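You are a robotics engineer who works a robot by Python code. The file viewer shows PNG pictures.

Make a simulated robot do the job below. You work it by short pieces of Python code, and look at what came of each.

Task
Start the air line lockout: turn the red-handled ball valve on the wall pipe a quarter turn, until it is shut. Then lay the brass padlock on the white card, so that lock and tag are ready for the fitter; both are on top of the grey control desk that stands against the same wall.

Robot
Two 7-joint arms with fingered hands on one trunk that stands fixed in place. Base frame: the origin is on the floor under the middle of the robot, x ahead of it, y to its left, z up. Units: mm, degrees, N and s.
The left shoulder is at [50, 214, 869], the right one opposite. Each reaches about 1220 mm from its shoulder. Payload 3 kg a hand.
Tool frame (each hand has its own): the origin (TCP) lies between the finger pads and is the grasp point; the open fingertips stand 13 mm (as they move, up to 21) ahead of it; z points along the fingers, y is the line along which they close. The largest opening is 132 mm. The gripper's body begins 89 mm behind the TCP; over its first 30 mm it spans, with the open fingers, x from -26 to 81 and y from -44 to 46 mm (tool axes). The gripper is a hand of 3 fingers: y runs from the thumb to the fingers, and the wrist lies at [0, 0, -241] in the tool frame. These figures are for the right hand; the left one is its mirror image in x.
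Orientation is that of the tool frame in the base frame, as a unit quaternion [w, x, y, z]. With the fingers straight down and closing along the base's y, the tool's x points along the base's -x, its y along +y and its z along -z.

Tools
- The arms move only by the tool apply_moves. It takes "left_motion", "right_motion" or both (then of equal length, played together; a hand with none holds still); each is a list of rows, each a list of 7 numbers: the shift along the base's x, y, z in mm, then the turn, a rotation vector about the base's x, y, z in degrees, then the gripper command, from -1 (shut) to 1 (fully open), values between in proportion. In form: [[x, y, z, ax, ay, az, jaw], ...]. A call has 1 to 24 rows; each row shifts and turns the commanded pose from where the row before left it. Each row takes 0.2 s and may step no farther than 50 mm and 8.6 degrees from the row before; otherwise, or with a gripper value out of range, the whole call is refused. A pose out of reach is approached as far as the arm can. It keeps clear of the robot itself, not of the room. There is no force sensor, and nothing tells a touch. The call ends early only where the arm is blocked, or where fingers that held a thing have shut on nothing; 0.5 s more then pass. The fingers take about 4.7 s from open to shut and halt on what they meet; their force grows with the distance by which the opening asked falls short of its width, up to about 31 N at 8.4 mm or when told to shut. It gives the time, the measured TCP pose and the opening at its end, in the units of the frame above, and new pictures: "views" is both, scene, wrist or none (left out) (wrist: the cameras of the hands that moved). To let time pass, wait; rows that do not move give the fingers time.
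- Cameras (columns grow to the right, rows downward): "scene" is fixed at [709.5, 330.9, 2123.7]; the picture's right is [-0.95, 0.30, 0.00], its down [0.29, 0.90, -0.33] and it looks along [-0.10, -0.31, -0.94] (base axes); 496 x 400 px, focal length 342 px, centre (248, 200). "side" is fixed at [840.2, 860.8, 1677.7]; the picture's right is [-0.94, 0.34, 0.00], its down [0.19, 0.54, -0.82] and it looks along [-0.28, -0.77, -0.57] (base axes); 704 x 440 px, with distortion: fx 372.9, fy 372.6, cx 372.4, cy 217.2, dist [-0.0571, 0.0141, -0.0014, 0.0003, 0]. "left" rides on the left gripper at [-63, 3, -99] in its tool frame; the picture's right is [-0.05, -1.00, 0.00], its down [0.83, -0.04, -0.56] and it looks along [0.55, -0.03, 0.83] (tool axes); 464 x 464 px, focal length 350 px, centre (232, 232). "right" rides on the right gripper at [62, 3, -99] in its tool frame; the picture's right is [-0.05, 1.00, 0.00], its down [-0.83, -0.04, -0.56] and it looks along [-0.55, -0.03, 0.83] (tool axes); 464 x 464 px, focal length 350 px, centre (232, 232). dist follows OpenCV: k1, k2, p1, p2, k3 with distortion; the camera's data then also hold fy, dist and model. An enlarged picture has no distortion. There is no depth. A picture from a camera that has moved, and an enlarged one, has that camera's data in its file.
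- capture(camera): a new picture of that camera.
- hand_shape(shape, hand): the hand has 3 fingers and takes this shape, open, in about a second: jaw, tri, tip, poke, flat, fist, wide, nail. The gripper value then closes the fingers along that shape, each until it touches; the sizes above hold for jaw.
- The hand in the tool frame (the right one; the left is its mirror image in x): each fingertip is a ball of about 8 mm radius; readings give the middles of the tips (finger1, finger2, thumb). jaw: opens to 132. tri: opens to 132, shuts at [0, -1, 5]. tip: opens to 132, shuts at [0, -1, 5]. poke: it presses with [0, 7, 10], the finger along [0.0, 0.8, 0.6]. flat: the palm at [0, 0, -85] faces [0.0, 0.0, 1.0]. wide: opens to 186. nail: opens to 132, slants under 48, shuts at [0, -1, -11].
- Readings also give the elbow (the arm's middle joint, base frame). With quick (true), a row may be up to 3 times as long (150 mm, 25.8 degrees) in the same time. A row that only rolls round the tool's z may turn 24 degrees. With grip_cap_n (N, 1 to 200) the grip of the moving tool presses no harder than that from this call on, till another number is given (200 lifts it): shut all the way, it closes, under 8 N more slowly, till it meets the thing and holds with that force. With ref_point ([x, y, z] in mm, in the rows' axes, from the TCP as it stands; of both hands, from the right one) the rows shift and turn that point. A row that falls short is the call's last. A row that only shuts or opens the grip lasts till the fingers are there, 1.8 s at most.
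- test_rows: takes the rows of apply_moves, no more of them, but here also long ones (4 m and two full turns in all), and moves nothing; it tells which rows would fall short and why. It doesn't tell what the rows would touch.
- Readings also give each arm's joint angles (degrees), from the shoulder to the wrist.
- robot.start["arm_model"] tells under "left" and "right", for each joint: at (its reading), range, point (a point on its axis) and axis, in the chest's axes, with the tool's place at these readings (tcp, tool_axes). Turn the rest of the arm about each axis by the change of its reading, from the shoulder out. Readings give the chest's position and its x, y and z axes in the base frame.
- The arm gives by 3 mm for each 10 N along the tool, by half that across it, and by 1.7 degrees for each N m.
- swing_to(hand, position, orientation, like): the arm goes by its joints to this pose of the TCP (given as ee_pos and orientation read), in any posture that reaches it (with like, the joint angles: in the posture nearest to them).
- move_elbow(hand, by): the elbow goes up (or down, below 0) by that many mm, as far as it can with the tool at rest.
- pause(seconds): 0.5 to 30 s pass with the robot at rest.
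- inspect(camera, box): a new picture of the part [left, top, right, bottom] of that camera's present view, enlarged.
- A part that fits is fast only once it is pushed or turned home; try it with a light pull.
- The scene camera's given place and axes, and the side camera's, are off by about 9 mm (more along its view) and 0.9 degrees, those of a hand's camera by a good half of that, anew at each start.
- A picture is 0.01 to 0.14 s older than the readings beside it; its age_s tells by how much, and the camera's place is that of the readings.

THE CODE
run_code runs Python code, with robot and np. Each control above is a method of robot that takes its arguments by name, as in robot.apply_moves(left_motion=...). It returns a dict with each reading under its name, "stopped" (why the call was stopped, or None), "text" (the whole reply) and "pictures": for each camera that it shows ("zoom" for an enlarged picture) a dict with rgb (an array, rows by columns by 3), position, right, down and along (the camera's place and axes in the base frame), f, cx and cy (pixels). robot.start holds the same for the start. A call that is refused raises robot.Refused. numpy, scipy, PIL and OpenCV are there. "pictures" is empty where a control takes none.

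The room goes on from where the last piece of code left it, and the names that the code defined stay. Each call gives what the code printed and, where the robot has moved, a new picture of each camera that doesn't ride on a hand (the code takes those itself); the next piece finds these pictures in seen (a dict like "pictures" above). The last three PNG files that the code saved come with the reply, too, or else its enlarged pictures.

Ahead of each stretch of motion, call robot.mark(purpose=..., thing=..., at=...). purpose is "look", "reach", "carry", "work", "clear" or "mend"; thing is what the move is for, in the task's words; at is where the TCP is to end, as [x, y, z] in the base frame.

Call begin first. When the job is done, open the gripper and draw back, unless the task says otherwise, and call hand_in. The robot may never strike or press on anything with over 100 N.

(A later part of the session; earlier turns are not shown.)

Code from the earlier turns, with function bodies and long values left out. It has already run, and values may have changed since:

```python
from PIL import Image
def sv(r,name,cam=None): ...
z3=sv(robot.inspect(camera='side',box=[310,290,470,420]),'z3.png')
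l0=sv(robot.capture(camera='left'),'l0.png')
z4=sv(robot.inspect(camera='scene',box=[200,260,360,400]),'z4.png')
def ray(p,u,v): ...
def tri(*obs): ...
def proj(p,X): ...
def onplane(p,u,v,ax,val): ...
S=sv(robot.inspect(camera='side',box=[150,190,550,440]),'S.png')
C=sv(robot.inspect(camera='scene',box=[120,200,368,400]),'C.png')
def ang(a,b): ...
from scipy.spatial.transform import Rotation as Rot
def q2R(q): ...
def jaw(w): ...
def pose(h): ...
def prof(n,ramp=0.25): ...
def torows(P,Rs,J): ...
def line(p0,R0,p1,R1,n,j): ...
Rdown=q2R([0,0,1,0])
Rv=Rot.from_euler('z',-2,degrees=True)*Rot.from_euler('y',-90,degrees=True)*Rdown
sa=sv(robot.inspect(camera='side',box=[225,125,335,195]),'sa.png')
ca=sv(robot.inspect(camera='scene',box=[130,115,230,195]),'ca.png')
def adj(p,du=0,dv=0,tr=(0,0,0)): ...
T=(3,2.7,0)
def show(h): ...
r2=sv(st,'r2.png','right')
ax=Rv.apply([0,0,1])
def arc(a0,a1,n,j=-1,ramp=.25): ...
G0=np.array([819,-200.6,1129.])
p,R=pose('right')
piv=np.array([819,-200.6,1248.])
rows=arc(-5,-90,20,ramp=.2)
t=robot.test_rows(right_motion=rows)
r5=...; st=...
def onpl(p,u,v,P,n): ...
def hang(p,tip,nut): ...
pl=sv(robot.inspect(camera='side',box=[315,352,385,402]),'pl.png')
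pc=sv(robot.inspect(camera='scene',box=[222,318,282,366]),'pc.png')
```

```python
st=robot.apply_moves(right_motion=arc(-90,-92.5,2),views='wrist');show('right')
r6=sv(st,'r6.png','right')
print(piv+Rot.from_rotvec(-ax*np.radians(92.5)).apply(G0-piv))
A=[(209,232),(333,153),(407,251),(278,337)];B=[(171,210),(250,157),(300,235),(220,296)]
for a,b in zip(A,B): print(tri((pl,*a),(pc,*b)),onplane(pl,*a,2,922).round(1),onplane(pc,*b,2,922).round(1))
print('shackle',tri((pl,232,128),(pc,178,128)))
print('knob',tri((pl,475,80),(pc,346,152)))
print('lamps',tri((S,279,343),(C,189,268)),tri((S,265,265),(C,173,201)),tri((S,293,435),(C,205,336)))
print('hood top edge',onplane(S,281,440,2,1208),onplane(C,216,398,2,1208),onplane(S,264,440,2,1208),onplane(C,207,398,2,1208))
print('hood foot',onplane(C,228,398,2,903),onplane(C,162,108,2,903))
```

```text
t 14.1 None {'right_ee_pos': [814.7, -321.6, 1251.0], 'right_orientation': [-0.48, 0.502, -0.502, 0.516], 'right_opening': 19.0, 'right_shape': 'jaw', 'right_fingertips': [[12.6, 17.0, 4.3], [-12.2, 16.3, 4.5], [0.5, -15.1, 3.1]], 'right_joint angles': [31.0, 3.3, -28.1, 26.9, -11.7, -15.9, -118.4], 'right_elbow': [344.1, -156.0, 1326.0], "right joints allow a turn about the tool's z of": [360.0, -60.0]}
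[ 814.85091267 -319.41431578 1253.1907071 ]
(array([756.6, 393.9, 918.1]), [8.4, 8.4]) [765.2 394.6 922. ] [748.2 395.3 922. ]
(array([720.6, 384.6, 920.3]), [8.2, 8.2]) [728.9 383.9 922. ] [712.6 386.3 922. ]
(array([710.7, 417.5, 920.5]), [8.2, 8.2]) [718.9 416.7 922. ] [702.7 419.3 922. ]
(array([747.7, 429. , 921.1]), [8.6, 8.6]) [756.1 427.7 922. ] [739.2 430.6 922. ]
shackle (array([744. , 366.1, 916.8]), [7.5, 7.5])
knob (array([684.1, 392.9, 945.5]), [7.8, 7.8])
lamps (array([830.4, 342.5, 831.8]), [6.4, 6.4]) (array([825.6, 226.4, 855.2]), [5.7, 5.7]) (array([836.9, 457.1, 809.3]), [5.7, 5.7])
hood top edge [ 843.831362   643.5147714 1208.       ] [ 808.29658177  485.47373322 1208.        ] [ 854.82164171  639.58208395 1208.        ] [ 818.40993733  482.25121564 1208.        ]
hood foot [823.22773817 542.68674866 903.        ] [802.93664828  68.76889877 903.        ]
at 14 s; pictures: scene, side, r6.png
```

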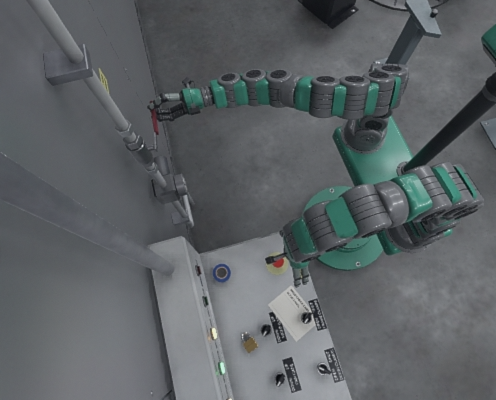

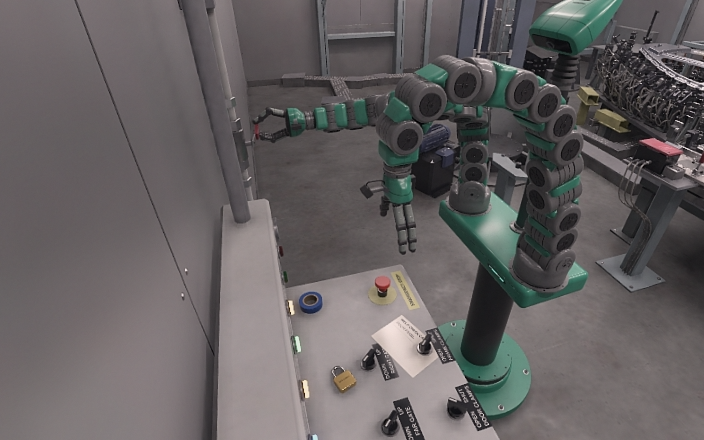

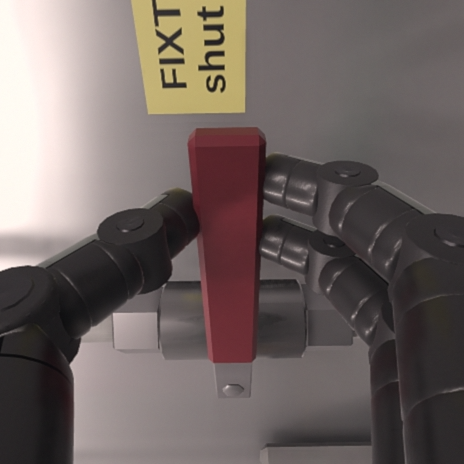

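```python
print(hang(r6,(227,135),(233,390)))
p0,R0=pose('right');back=p0-ax*110
robot.mark(purpose='clear',thing='red handle of the ball valve',at=list(back))
st=robot.apply_moves(right_motion=[[0,0,0,0,0,0,jaw(50)]]+line(p0,R0,back,R0,6,jaw(70)),views='wrist');show('right')
r7=sv(st,'r7.png','right')
Rl=Rot.from_euler('z',-165,degrees=True)*Rdown
p0,R0=pose('left')
rowsL=line(p0,R0,[728,405,1020],Rl,24,jaw(84))
print(max(np.linalg.norm(r[3:6]) for r in rowsL))
print(robot.test_rows(left_motion=[[169,191,-139,0,0,-165,0],[6,0,-104,0,0,0,0],[0,0,70,0,0,0,0],[-145,-60,0,0,0,0,0],[0,0,-70,0,0,0,0]])['text'])
```

```text
(array([ 809.8, -349.6, 1247.6]), array([ 828.8, -207.2, 1247.8]), np.float64(89.9))
t 17.0 None {'right_ee_pos': [704.6, -315.2, 1253.8], 'right_orientation': [-0.48, 0.502, -0.498, 0.519], 'right_opening': 68.9, 'right_shape': 'jaw', 'right_fingertips': [[11.9, 43.2, 4.3], [-12.1, 43.1, 5.4], [0.1, -43.5, 3.8]], 'right_joint angles': [20.0, -0.7, -29.5, 33.9, -12.3, -20.3, -115.5], 'right_elbow': [275.4, -116.9, 1332.1], "right joints allow a turn about the tool's z of": [360.0, -60.0]}
9.166666666666677
every row is in reach
left fingertips at the last pose, as now bent (base frame): [[597.0, 270.0, 911.0], [620.0, 276.0, 911.0], [570.0, 417.0, 912.0]]
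at 17 s; pictures: scene, side, r7.png
```

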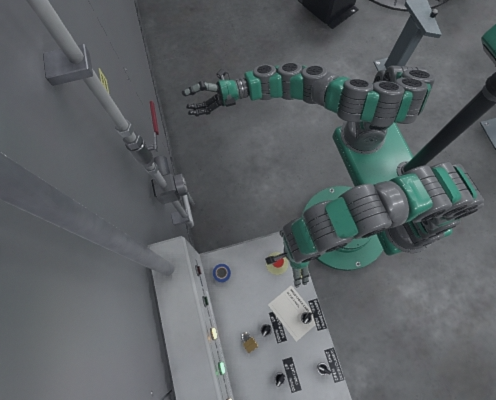

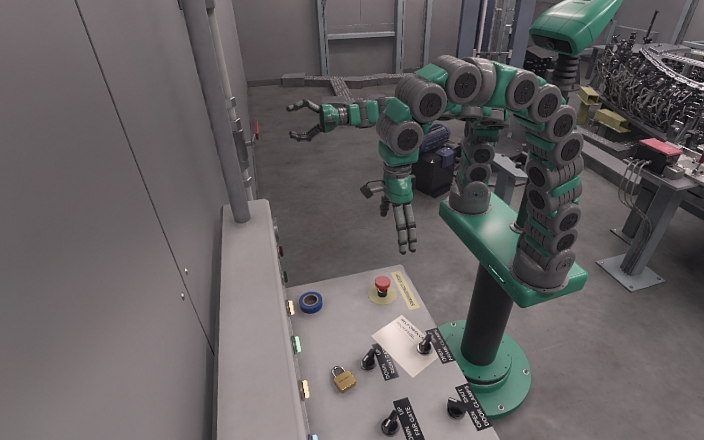

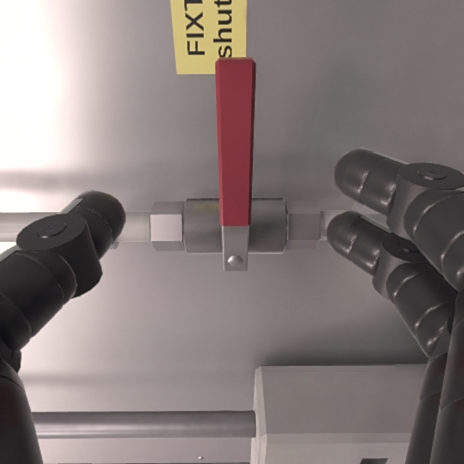

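```python
print(hang(r7,(235.5,60),(235.5,261)))
def line(p0,R0,p1,R1,n,j,ramp=.25):
    s=prof(n,ramp);rv=(R1*R0.inv()).as_rotvec()
    return torows([p0+(np.array(p1)-p0)*k for k in s],[Rot.from_rotvec(rv*k)*R0 for k in s],[j]*n)
p0,R0=pose('left')
rowsL=line(p0,R0,[715,390,1020],Rl,24,jaw(84),ramp=.17)
robot.mark(purpose='reach',thing='brass padlock',at=[737,393,918])
st=robot.apply_moves(left_motion=rowsL,views='wrist');show('left')
l1=sv(st,'l1.png','left')
s1=sv(robot.inspect(camera='side',box=[270,270,470,410]),'s1.png')
```

```text
(array([ 809.7, -352. , 1247.3]), array([ 828.8, -205.7, 1248. ]), np.float64(89.7))
t 22.1 None {'left_ee_pos': [714.2, 391.7, 1019.9], 'left_orientation': [-0.002, 0.992, 0.129, -0.001], 'left_opening': 82.8, 'left_shape': 'jaw', 'left_fingertips': [[-11.8, 48.0, 5.9], [11.7, 48.4, 6.1], [0.3, -50.3, 4.3]], 'left_joint angles': [-0.6, 16.4, 9.6, 7.2, -12.9, 33.5, -91.7], 'left_elbow': [473.3, 319.1, 1327.3], "left joints allow a turn about the tool's z of": [80.0, -270.0]}
at 22 s; pictures: scene, side, l1.png, s1.png
```

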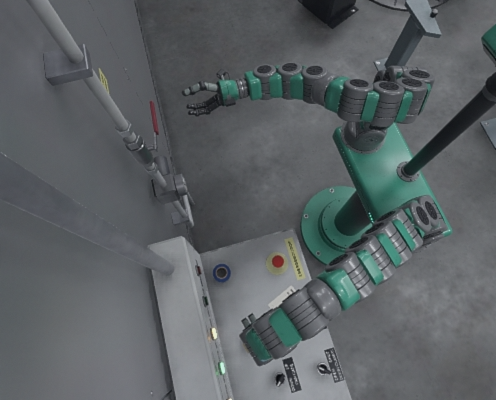

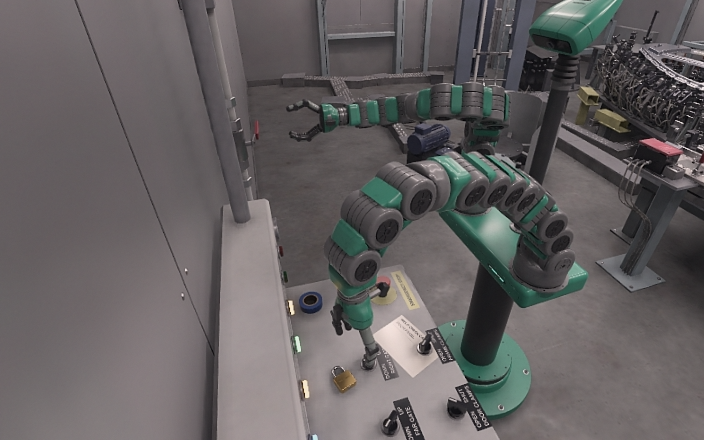

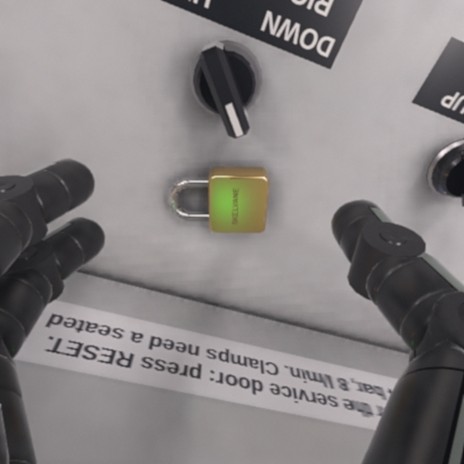

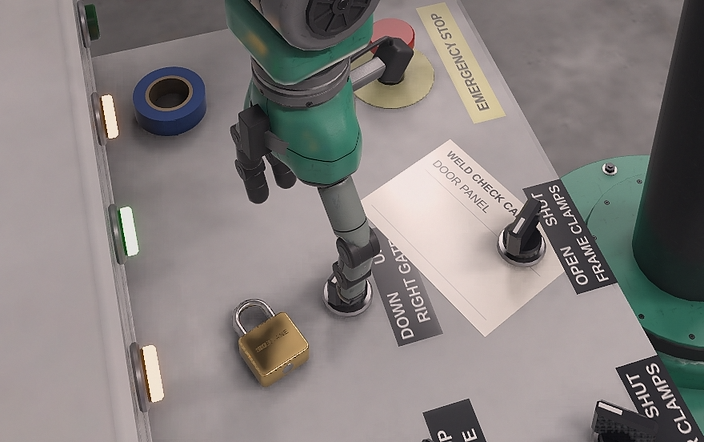

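```python
la=sv(robot.inspect(camera='left',box=[155,135,285,265]),'la.png')
s2=sv(robot.inspect(camera='side',box=[300,305,420,395]),'s2.png')
p,R=pose('left')
tips=[p+R.apply(t) for t in st['left_fingertips']]
from PIL import ImageDraw
def overlay(c,name,pts,rad=8,k=2):
    im=Image.fromarray(c['rgb']);im=im.resize((im.width*k,im.height*k),Image.LANCZOS);d=ImageDraw.Draw(im)
    for t in pts:
        v=t-c['position'];v/=np.linalg.norm(v);a=np.cross(v,[1,0.1,0.2]);a/=np.linalg.norm(a);b=np.cross(v,a)
        d.line([tuple(proj(c,t+rad*(a*np.cos(x)+b*np.sin(x)))*k) for x in np.linspace(0,2*np.pi,40)],fill=(255,255,0))
    im.save(name)
overlay(l1,'o1.png',tips);overlay(s2,'s2.png',tips)
for n,c in (('s2',s2),('l1',l1)): print(n,[proj(c,t).round(1) for t in tips],c['f'])
```

```text
s2 [array([288.2, 109.7]), array([243.4, 133.4]), array([385.4, 278.1])] 1774.1
l1 [array([ 95.6, 180.6]), array([105.3, 239.1]), array([383.4, 227.5])] 349.6
at 22 s; pictures: la.png, o1.png, s2.png
```

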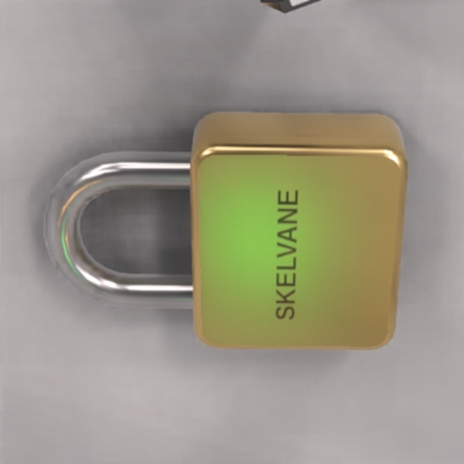

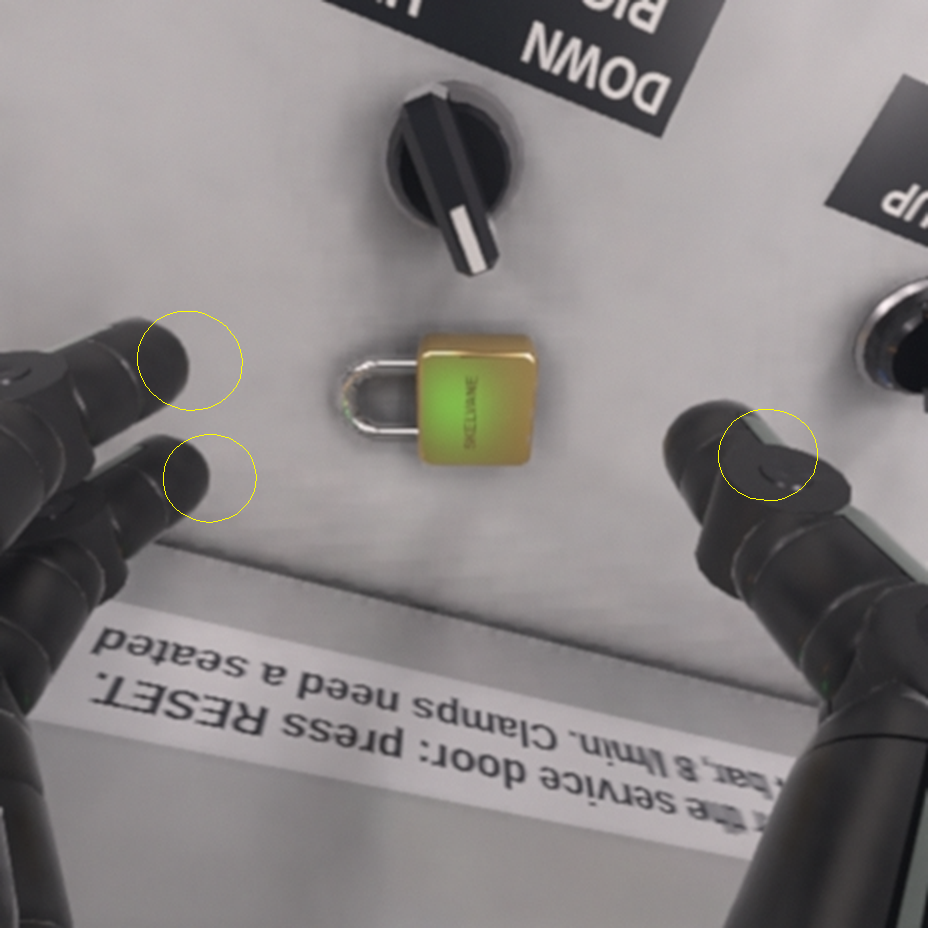

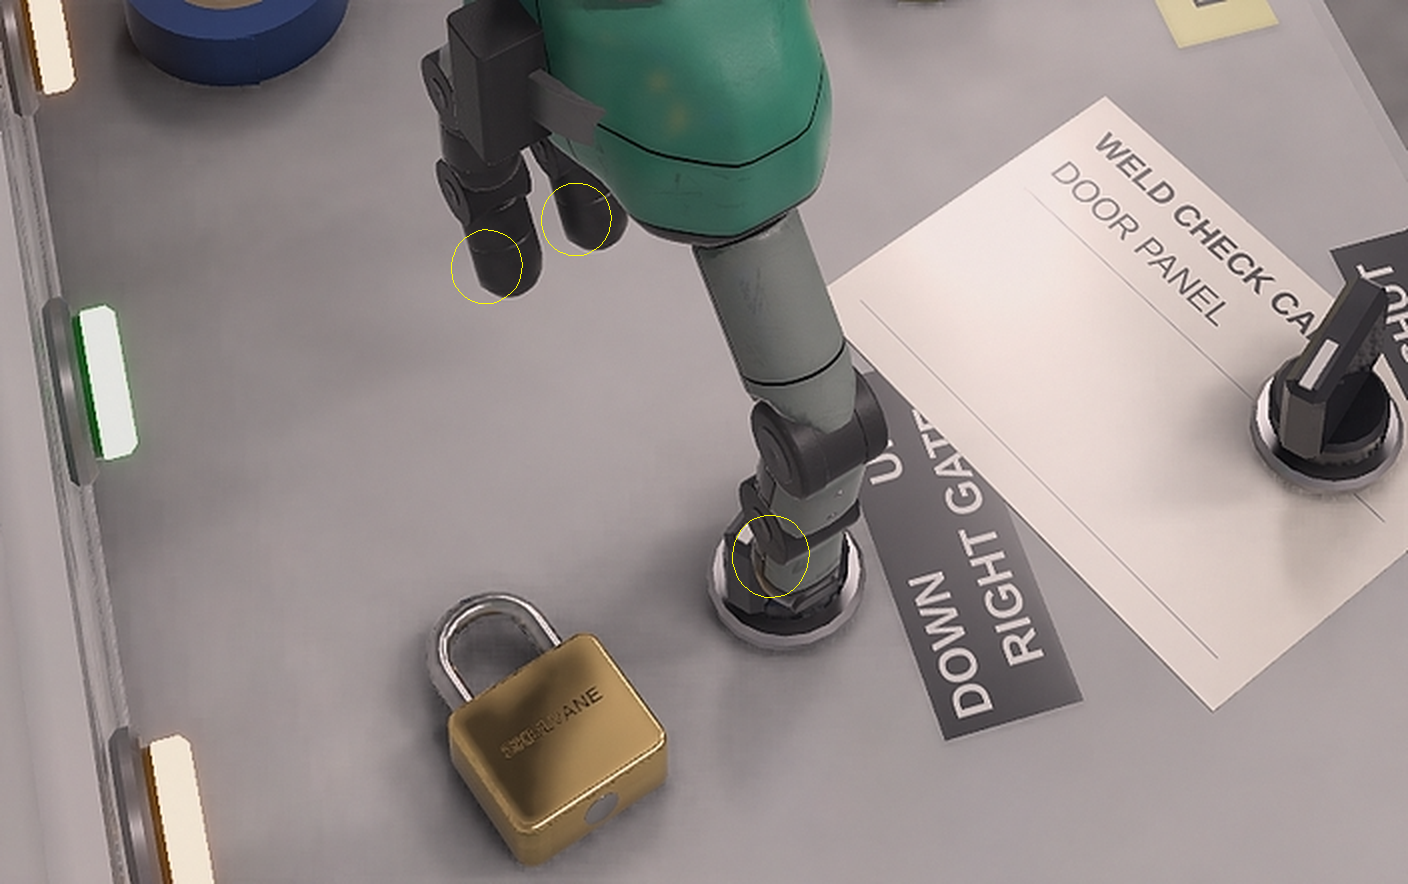

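```python
from scipy.optimize import least_squares
def corr(c,e):
    B=np.array([c['right'],c['down'],c['along']]).T
    B2=B@Rot.from_rotvec(e[3:6],degrees=True).as_matrix()
    q=dict(c);q['position']=c['position']+B@e[:3];q['right'],q['down'],q['along']=B2.T;return q
pr=np.array([733.9,-196.0,1136.3]);Rr=q2R([0.706,0.01,0.708,-0.014])
tr_=[pr+Rr.apply(t) for t in [[11.9,38.8,5.1],[-12.0,37.9,5.0],[0.8,-39.5,4.3]]]
tl1=[t.copy() for t in tips]
known=[('L',l1,tl1[0],68.6,184,2),('L',l1,tl1[1],81.8,239.6,2),('L',l1,tl1[2],356.4,223,2),
('S',s2,tl1[0],297,108,2.5),('S',s2,tl1[1],254,131.5,2.5),
('S',sa,tr_[0],433,358,3),('S',sa,tr_[1],427,316,3),('S',sa,tr_[2],412,266,3),('C',ca,tr_[2],303,150,3),('C',ca,tr_[1],327,246,3)]
pts={'rg':(1,[('L',l1,330.5,68.5),('S',s2,472.5,370),('C',pc,458,214)]),
'fg1':(1,[('L',l1,412,102.5),('S',z3,361,376),('C',z4,254,283)]),
'fg2':(1,[('L',l1,451.5,36.5),('S',z3,409,361),('C',z4,282,277)]),
'cA':(1,[('S',s2,552.5,48),('C',z4,280,72),('L',l0,158.5,86)]),
'cB':(1,[('S',z3,288,153),('C',z4,214,128)]),
'cC':(1,[('S',s2,606.5,355),('C',z4,295,233)]),
'e1':(1,[('L',l0,171,116),('S',s1,475,123)]),'e2':(1,[('L',l0,171,146),('S',s1,507,115)]),'e3':(1,[('L',l0,325,128),('S',s1,416,8)]),
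'f1':(1,[('L',l0,93,122),('S',z3,468,135),('C',z4,328,117)]),'f2':(1,[('L',l0,96,155),('S',z3,507,126),('C',z4,352,110)]),
'txt':(0,[('L',la,287,254),('S',pl,303,236),('C',pc,233,222)]),
'mark':(0,[('L',l1,234,120),('S',pl,488,54),('C',pc,354,131)])}
def solve():
    names=list(pts)
    x0=np.r_[np.zeros(18),903,np.concatenate([tri(*[(o[1],o[2],o[3]) for o in pts[n][1]])[0] for n in names])]
    def res(x):
        E={'L':x[:6],'S':x[6:12],'C':x[12:18]};r=[]
        r+=list(x[:6]/[4,4,5,.4,.4,.4])+list(x[6:12]/[7,7,10,.7,.7,.7])+list(x[12:18]/[7,7,10,.7,.7,.7])
        for k,c,X,u,v,s in known: r+=list((proj(corr(c,E[k]),X)-[u,v])/s)
        for i,n in enumerate(names):
            X=x[19+3*i:22+3*i]
            if pts[n][0]: r.append((X[2]-x[18])/.3)
            for k,c,u,v in pts[n][1]:
                s=max(1,0.7*c['f']/np.linalg.norm(X-c['position']))
                r+=list((proj(corr(c,E[k]),X)-[u,v])/s)
        return np.array(r)
    s=least_squares(res,x0);x=s.x;sd=np.sqrt(np.diag(np.linalg.inv(s.jac.T@s.jac)))
    print('cost',s.cost,len(s.fun)-len(x),'h',x[18],sd[18]);print(x[:18].reshape(3,6).round(2))
    for i,n in enumerate(names): print(n,x[19+3*i:22+3*i].round(1),sd[19+3*i:22+3*i].round(1))
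    return {'L':x[:6],'S':x[6:12],'C':x[12:18]},x[18],{n:x[19+3*i:22+3*i] for i,n in enumerate(names)}
E,h,X=solve()
lac=corr(la,E['L']);top=X['txt'][2]
for uv in [(191,150),(409,152),(394,349),(195,348)]: print(onplane(lac,*uv,2,top-1).round(1))
for uv in [(60,230),(190,163),(190,185),(190,275),(190,297)]: print('sh',onplane(lac,*uv,2,(top+h)/2).round(1))
print('hood foot',[onplane(corr(l1,E['L']),u,v,2,h).round(1) for u,v in [(80,272),(405,353)]])
print('switch',onplane(corr(z4,E['C']),323,166,2,h+4),onplane(corr(z4,E['C']),208,200,2,h+4))
```

```text
cost 23.119351308409744 59 h 918.4334931151501 1.3936308251792306
[[11.29  0.86 -0.82  0.45 -1.1   0.18]
 [ 2.09  3.68 -2.62  0.25 -0.4   0.29]
 [-3.92 -0.08 -9.9  -0.34 -0.56  0.8 ]]
rg [664.3 435.8 918.5] [0.5 0.6 1.4]
fg1 [666.3 485.6 918.5] [0.6 0.8 1.4]
fg2 [633.3 487.3 918.4] [0.6 0.8 1.4]
cA [555.6 274.9 918.4] [0.7 0.7 1.4]
cB [653.1 310.8 918.5] [0.8 0.8 1.4]
cC [603.4 449.4 918.4] [0.8 0.9 1.4]
e1 [528.7 265.4 918.4] [0.9 0.9 1.4]
e2 [499.  266.9 918.4] [1.  0.9 1.4]
e3 [523.5 115.6 918.4] [1.  1.  1.4]
f1 [519.9 341.4 918.4] [0.9 0.8 1.4]
f2 [488.1 343.6 918.4] [1.  0.9 1.4]
txt [749.5 410.1 934.3] [0.7 0.6 1.4]
mark [694.  392.3 958.4] [0.6 0.6 1.5]
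[736.3 389.8 933.3]
[726.2 423.6 933.3]
[762.8 434.4 933.3]
[773.2 400.4 933.3]
sh [761.  372.2 926.4]
sh [741.8 390.6 926.4]
sh [745.8 391.7 926.4]
sh [762.9 396.2 926.4]
sh [767.4 397.4 926.4]
hood foot [array([846.2, 318.6, 918.4]), array([854. , 599.3, 918.4])]
switch [546.21537872 391.48237318 922.43349312] [686.15318399 384.56304791 922.43349312]
at 22 s; pictures: none, as the robot has not moved
```

```python
Rl2=Rot.from_euler('z',-163.6,degrees=True)*Rdown
robot.mark(purpose='reach',thing='brass padlock',at=[752,400,932])
cmd=np.array([715,390,1020.])
tgt=np.array([751,399,964.])
st=robot.apply_moves(left_motion=line(cmd,Rl,tgt,Rl2,6,jaw(80)),views='wrist');show('left');cmd=tgt
l2=sv(st,'l2.png','left')
lb=sv(robot.inspect(camera='left',box=[120,55,300,235]),'lb.png')
s3=sv(robot.inspect(camera='side',box=[290,320,410,410]),'s3.png')
p,R=pose('left');tl2=[p+R.apply(t) for t in st['left_fingertips']]
overlay(corr(l2,E['L']),'l2.png',tl2);overlay(corr(s3,E['S']),'s3.png',tl2)
for n in ('txt','mark','rg','fg1'): print(n,proj(corr(l2,E['L']),X[n]),proj(corr(lb,E['L']),X[n]))
```

```text
t 23.8 None {'left_ee_pos': [750.3, 399.1, 962.8], 'left_orientation': [0.0, 0.99, 0.14, -0.002], 'left_opening': 79.3, 'left_shape': 'jaw', 'left_fingertips': [[-11.7, 48.2, 4.6], [11.4, 47.8, 5.1], [0.0, -49.5, 4.6]], 'left_joint angles': [-0.9, 19.6, 10.0, 5.0, -10.4, 33.3, -91.9], 'left_elbow': [514.2, 321.2, 1274.3], "left joints allow a turn about the tool's z of": [80.0, -270.0]}
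txt [240.20941814 189.56833063] [309.86226438 346.91950675]
mark [246.88878368  30.04740634] [327.08035428 -64.29404292]
rg [397.41247815 -26.80733414] [ 715.1008161  -210.85437508]
fg1 [514.8140066   34.29640729] [1017.73885225  -53.34095466]
at 24 s; pictures: scene, side, lb.png, l2.png, s3.png
```

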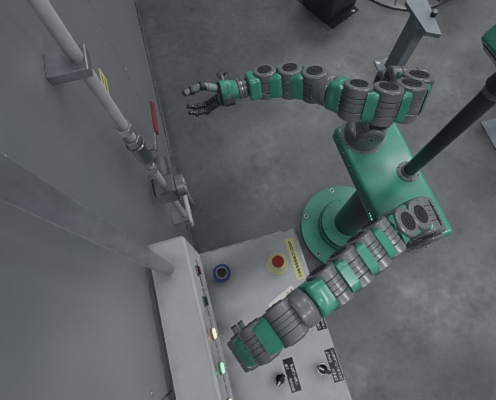

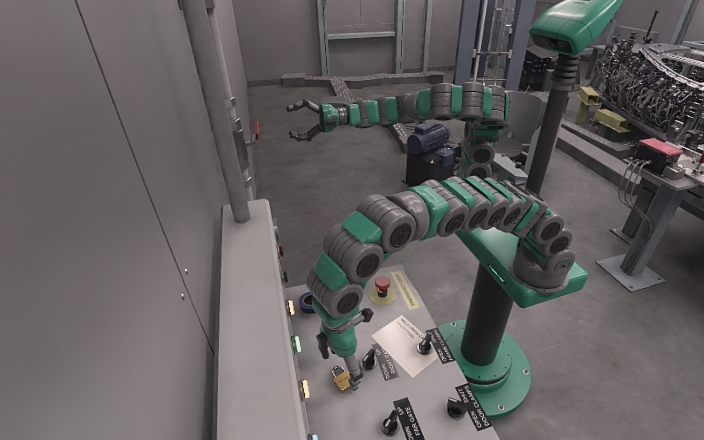

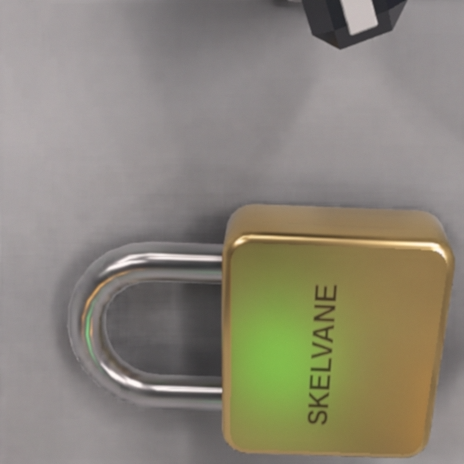

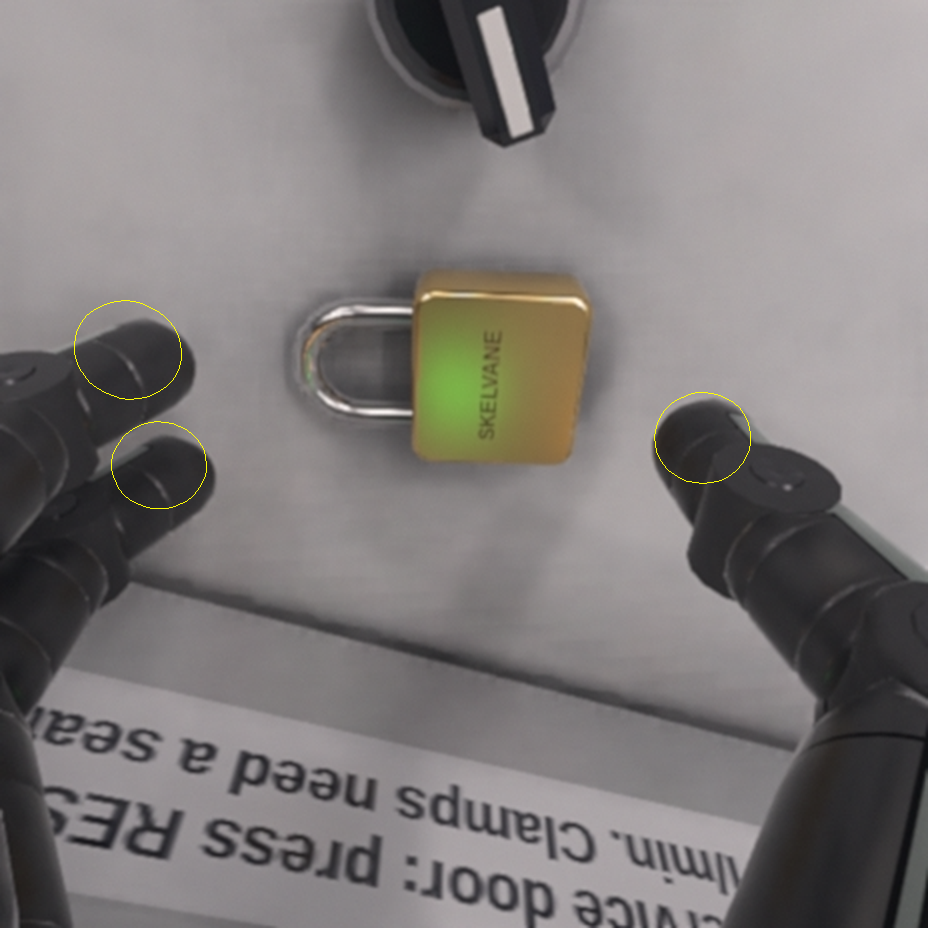

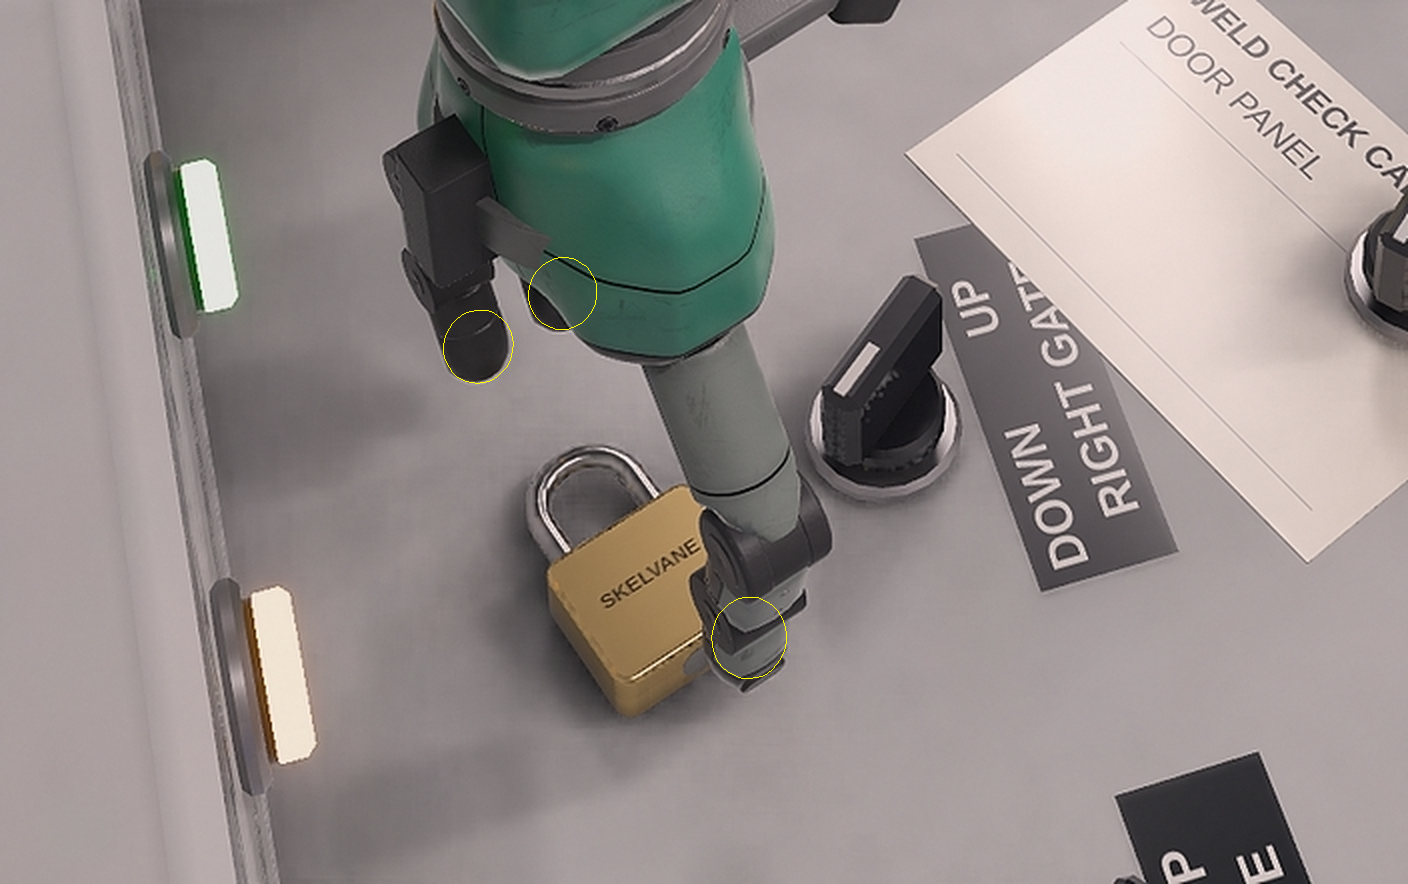

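```python
known+= [('L',l2,tl2[0],70.5,185,2),('L',l2,tl2[1],83.5,240,2),('L',l2,tl2[2],350.5,223.5,2),('S',s3,tl2[1],237,171.5,2)]
pts['txt'][1].append(('L',lb,322,353));pts['mark'][1].append(('L',l2,253,37.5))
E,h,X=solve()
print('LL',tri((corr(la,E['L']),287,254),(corr(lb,E['L']),322,353)))
lbc=corr(lb,E['L']);top=X['txt'][2]
cs=[onplane(lbc,*uv,2,top-1) for uv in [(223,237),(457,243),(429,459),(223,455)]]
print(np.round(cs,1))
p,R=pose('left')
print('in tool',[Rl2.inv().apply(c-p).round(1) for c in cs])
for uv in [(80,328),(222,252),(222,280),(222,378),(222,404)]: print('sh',Rl2.inv().apply(onplane(lbc,*uv,2,(top+h)/2)-p).round(1))
# thickness from side face
o=cs[0];n=Rl2.apply([1,0,0]);print(onpl(lbc,330,206,o,n))
plc=corr(pl,E['S']);a=onplane(plc,345,292,2,top);print(a,onpl(plc,347,313,a,Rl2.apply([0,1,0])),onpl(plc,350,328,a,Rl2.apply([0,1,0])))
```

```text
cost 42.10916202725824 71 h 917.6961135231858 1.1066602510748391
[[ 10.35  -1.33  -2.13  -0.04  -0.87   0.28]
 [  2.63   4.09  -3.57   0.27  -0.41   0.23]
 [ -3.27  -0.03 -10.71  -0.33  -0.59   0.73]]
rg [663.6 436.  917.7] [0.5 0.5 1.1]
fg1 [665.5 486.  917.8] [0.6 0.7 1.1]
fg2 [632.4 487.6 917.7] [0.6 0.7 1.1]
cA [555.  274.7 917.7] [0.7 0.7 1.1]
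cB [652.5 310.8 917.7] [0.7 0.8 1.1]
cC [602.6 449.6 917.7] [0.8 0.8 1.1]
e1 [527.9 265.  917.6] [0.9 0.8 1.1]
e2 [498.1 266.5 917.7] [1.  0.9 1.1]
e3 [522.7 114.7 917.7] [1.  1.  1.1]
f1 [519.1 341.2 917.7] [0.8 0.8 1.1]
f2 [487.2 343.5 917.7] [0.9 0.8 1.1]
txt [749.  410.6 934.1] [0.6 0.5 1.1]
mark [693.5 392.7 957.9] [0.4 0.5 1.3]
LL (array([742.8, 408.5, 946.5]), [0.7, 0.7])
[[736.  391.1 933.1]
 [725.4 424.7 933.1]
 [762.8 436.5 933.1]
 [773.8 402.2 933.1]]
in tool [array([-16. ,   3.6,  29.7]), array([-16.6, -31.6,  29.7]), array([ 22.6, -32.3,  29.7]), array([23.4,  3.7, 29.7])]
sh [ 3.6 28.3 36.9]
sh [-10.9   4.3  36.9]
sh [-6.1  4.3 36.9]
sh [12.1  4.4 36.9]
sh [17.3  4.4 36.9]
[731.27758666 406.97899066 916.54620116]
[743.35938784 428.6180157  934.12380975] [743.25357901 428.58687447 924.71394863] [742.74739763 428.43789719 917.46316458]
at 24 s; pictures: none, as the robot has not moved
```

```python
p,R=pose('left');tgt=np.array([752.6,401.8,932.5])
st=robot.apply_moves(left_motion=line(p,Rl2,tgt,Rl2,4,jaw(80)),views='wrist');show('left')
l3=sv(st,'l3.png','left')
s4=sv(robot.inspect(camera='side',box=[290,330,410,420]),'s4.png')
p,R=pose('left');tl3=[p+R.apply(t) for t in st['left_fingertips']];print(np.round(tl3,1))
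overlay(corr(l3,E['L']),'l3.png',tl3);overlay(corr(s4,E['S']),'s4.png',tl3)
print(proj(corr(l3,E['L']),X['txt'])*2)
```

```text
t 24.8 None {'left_ee_pos': [753.2, 401.8, 933.6], 'left_orientation': [0.0, 0.99, 0.14, -0.001], 'left_opening': 79.8, 'left_shape': 'jaw', 'left_fingertips': [[-11.7, 48.2, 4.6], [11.4, 47.8, 5.1], [0.0, -49.5, 4.6]], 'left_joint angles': [-0.8, 19.7, 10.3, 6.1, -10.3, 31.7, -91.8], 'left_elbow': [518.6, 325.5, 1262.9], "left joints allow a turn about the tool's z of": [80.0, -270.0]}
[[755.3 352.2 929. ]
 [777.4 359.  928.5]
 [739.5 449.4 929. ]]
[486.23615539 446.60888016]
at 25 s; pictures: scene, side, l3.png, s4.png
```

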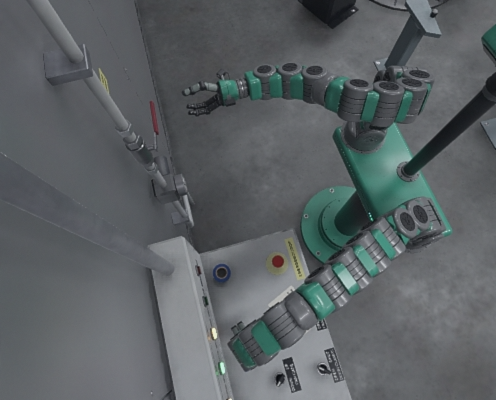

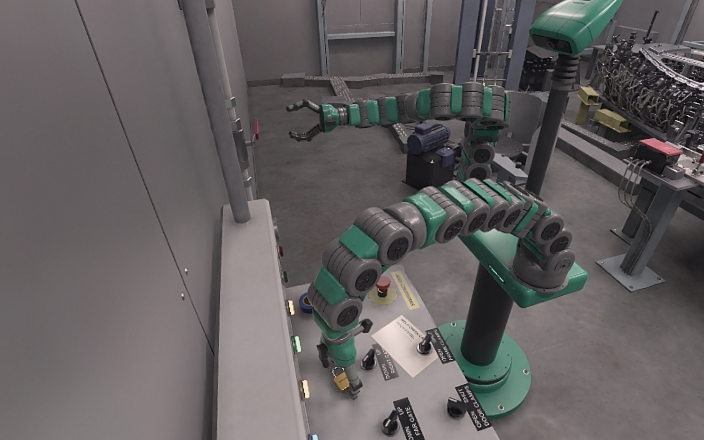

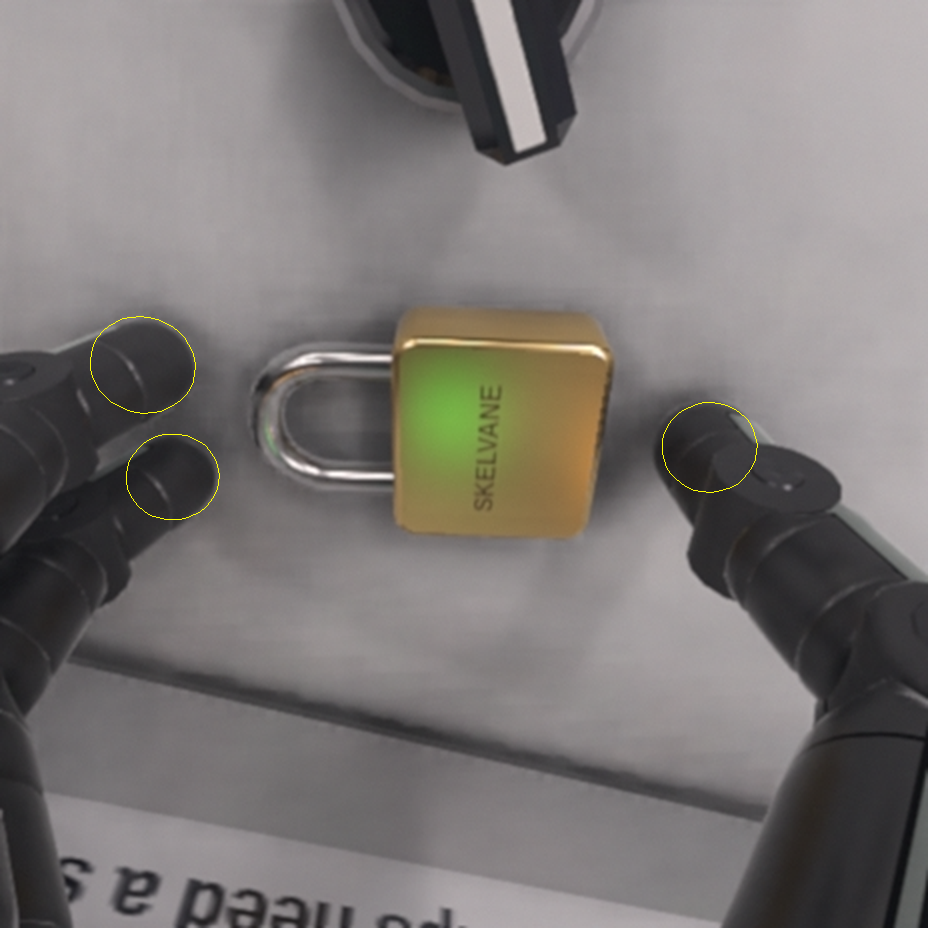

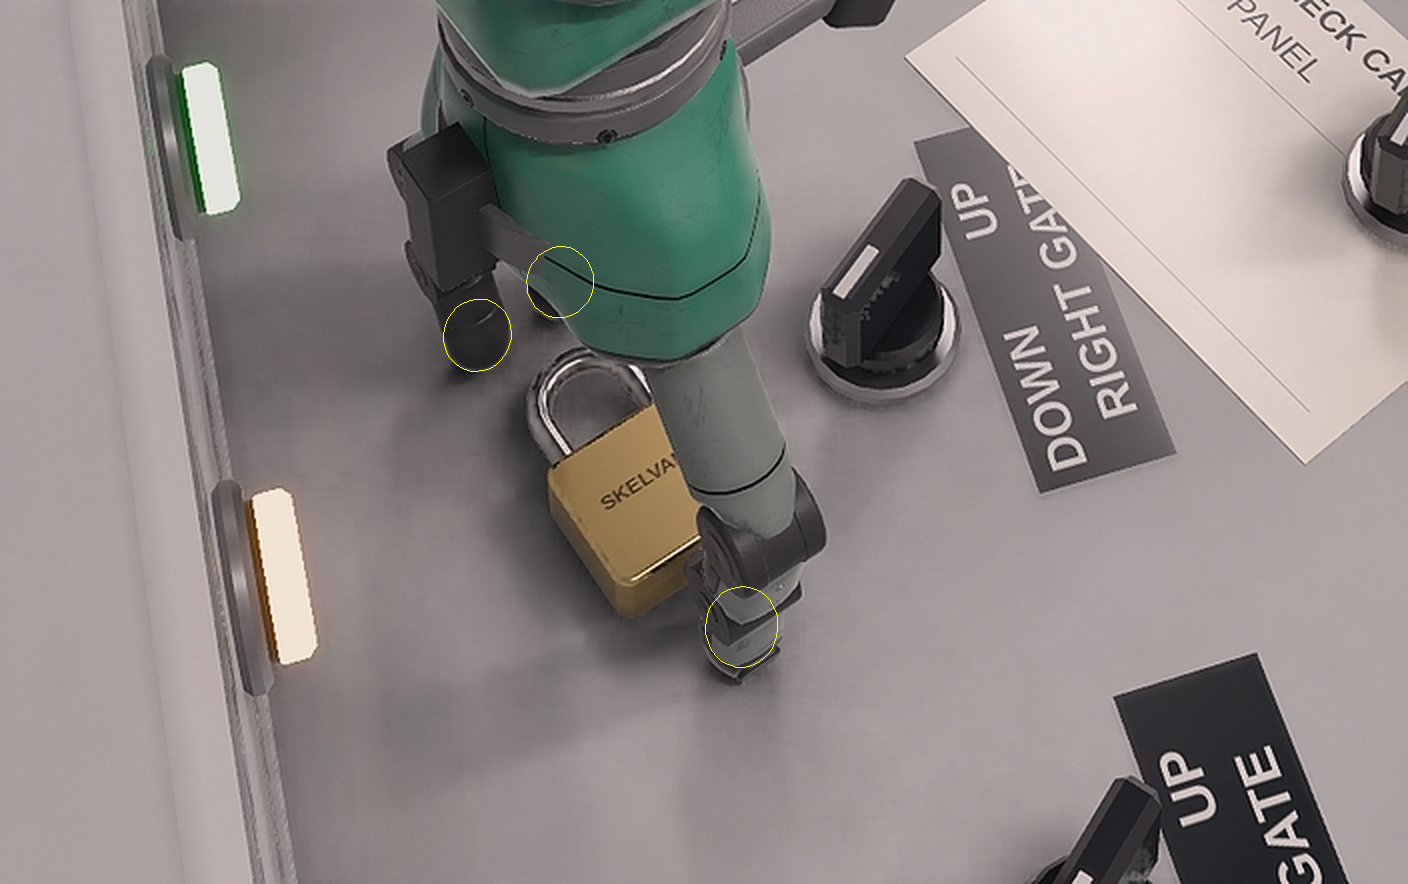

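```python
st=robot.apply_moves(left_motion=[[0,0,-2,0,0,0,jaw(72)],[0,0,0,0,0,0,-1]],grip_cap_n=14,views='wrist');show('left')
l4=sv(st,'l4.png','left')
s5=sv(robot.inspect(camera='side',box=[290,330,410,420]),'s5.png')
```

```text
t 25.9 None {'left_ee_pos': [752.9, 401.5, 933.9], 'left_orientation': [0.003, 0.99, 0.141, 0.001], 'left_opening': 54.2, 'left_shape': 'jaw', 'left_fingertips': [[-11.6, 38.1, 4.2], [12.0, 34.6, 4.9], [-0.3, -32.9, 2.5]], 'left_joint angles': [-0.8, 19.8, 10.4, 6.0, -10.1, 31.7, -92.0], 'left_elbow': [516.3, 325.0, 1261.5], "left joints allow a turn about the tool's z of": [80.0, -270.0]}
at 26 s; pictures: scene, side, l4.png, s5.png
```

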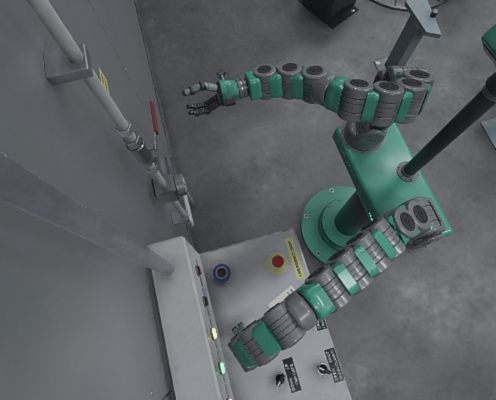

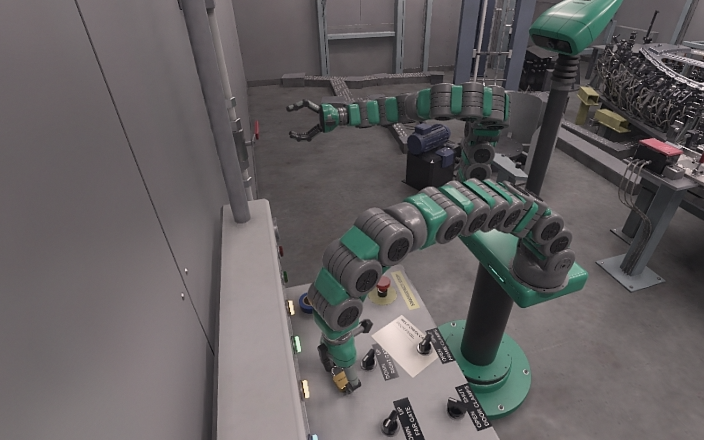

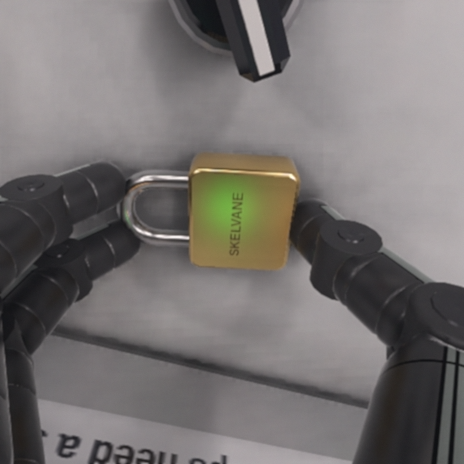

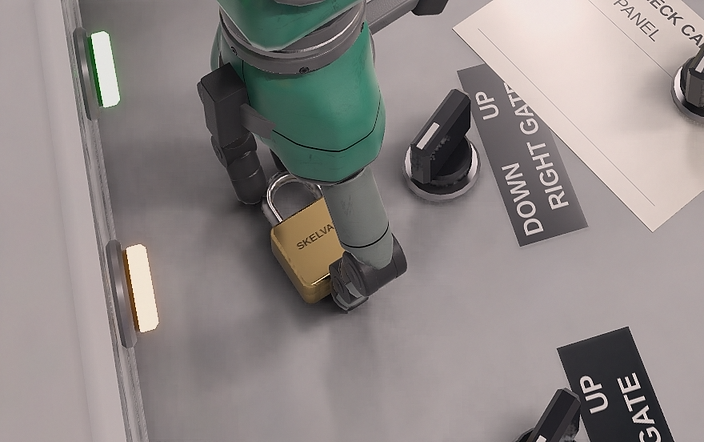

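```python
robot.mark(purpose='carry',thing='brass padlock',at=[597,335,934])
st=robot.apply_moves(left_motion=[[0,0,4,0,0,0,-1],[0,0,7,0,0,0,-1],[0,0,9,0,0,0,-1]],views='wrist');show('left')
l5=sv(st,'l5.png','left')
s6=sv(robot.inspect(camera='side',box=[290,330,410,420]),'s6.png')
cA,cB,cC=X['cA'],X['cB'],X['cC'];cD=cA+cC-cB;print(cA,cB,cC,cD,(cA+cC)/2)
e1=(cB-cA)/np.linalg.norm(cB-cA);e2=(cC-cB)/np.linalg.norm(cC-cB)
print('knob',[onplane(corr(z4,E['C']),u,v,2,h+40).round(0) for u,v in [(315,178),(337,151)]])
for P in ([597,335,934],[598,342,934],[596,338,934]):
    print(P,[ (round((np.array(P)+Rl2.apply([a,b,0])-cA)@e1),round((np.array(P)+Rl2.apply([a,b,0])-cA)@e2)) for a,b in [(-20,-28),(20,-28),(-14,33),(14,33),(0,-10),(-12,-75)]])
print('switch in card',(np.array([546,391.5,918])-cA)@e1,(np.array([546,391.5,918])-cA)@e2)
```

```text
t 26.9 None {'left_ee_pos': [753.5, 401.1, 950.2], 'left_orientation': [0.0, 0.99, 0.14, -0.001], 'left_opening': 48.7, 'left_shape': 'jaw', 'left_fingertips': [[-12.8, 36.5, 5.4], [11.6, 33.4, 5.8], [0.1, -30.6, 2.9]], 'left_joint angles': [-0.6, 19.8, 9.9, 5.3, -10.1, 32.7, -92.0], 'left_elbow': [516.7, 325.4, 1266.2], "left joints allow a turn about the tool's z of": [80.0, -270.0]}
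[554.9525214  274.66118451 917.68484411] [652.47630914 310.81623364 917.72260977] [602.5714934  449.56074728 917.69117465] [505.04770566 413.40569814 917.65340899] [578.7620074  362.11096589 917.68800938]
knob [array([564., 399., 958.]), array([529., 380., 958.])]
[597, 335, 934] [(42, 72), (82, 69), (44, 10), (72, 9), (61, 53), (54, 118)]
[598, 342, 934] [(46, 78), (86, 76), (48, 17), (75, 15), (64, 59), (57, 124)]
[596, 338, 934] [(42, 75), (82, 72), (44, 14), (72, 12), (61, 56), (54, 121)]
switch in card 32.22037801598917 112.97307945930906
at 27 s; pictures: scene, side, l5.png, s6.png
```

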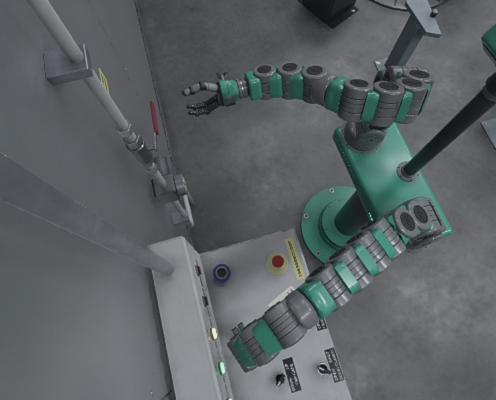

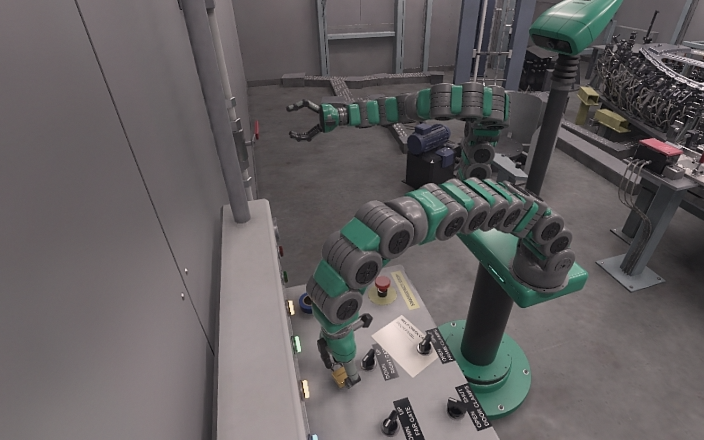

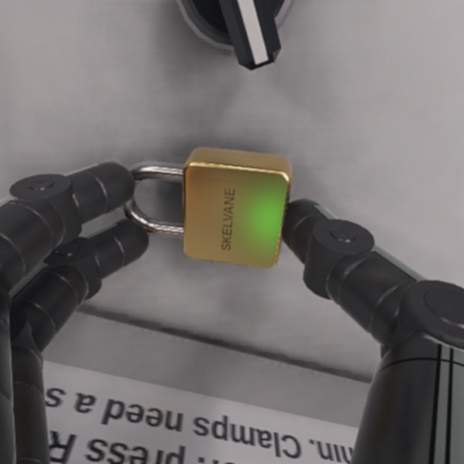

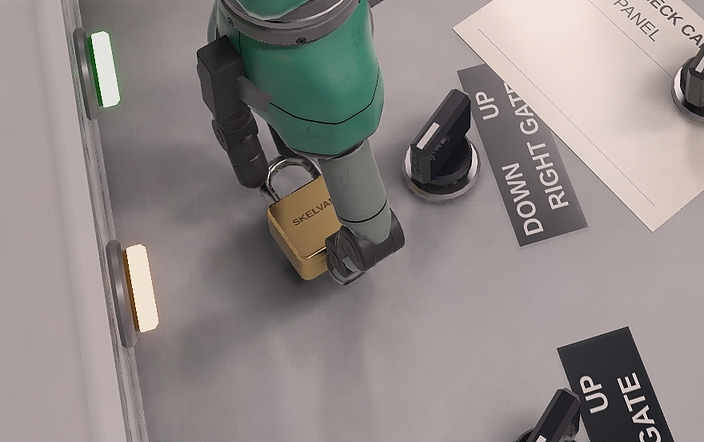

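```python
lc=sv(robot.inspect(camera='left',box=[90,100,320,330]),'lc.png')
st=robot.pause(seconds=0.5);show('left')
ld=sv(robot.inspect(camera='left',box=[90,100,320,330]),'ld.png')
s7=sv(robot.inspect(camera='side',box=[305,345,375,395]),'s7.png')
import cv2
f=cv2.calcOpticalFlowFarneback(cv2.cvtColor(lc['rgb'],cv2.COLOR_RGB2GRAY),cv2.cvtColor(ld['rgb'],cv2.COLOR_RGB2GRAY),None,.5,3,25,3,5,1.1,0)
print(f[240,280],f[140,130],f[255,150],f[135,390])
```

```text
t 27.4 None {'left_ee_pos': [753.8, 401.3, 950.3], 'left_orientation': [0.0, 0.99, 0.14, -0.001], 'left_opening': 48.7, 'left_shape': 'jaw', 'left_fingertips': [[-12.8, 36.5, 5.4], [11.6, 33.4, 5.8], [0.1, -30.3, 4.3]], 'left_joint angles': [-0.6, 19.8, 9.9, 5.2, -10.1, 32.7, -92.0], 'left_elbow': [516.7, 325.4, 1266.2]}
[-0.30587927 -0.14409064] [ 0.01747879 -0.10335077] [ 0.8670283  -0.03319997] [-0.23413134 -0.07685503]
at 27 s; pictures: scene, side, lc.png, ld.png, s7.png
```

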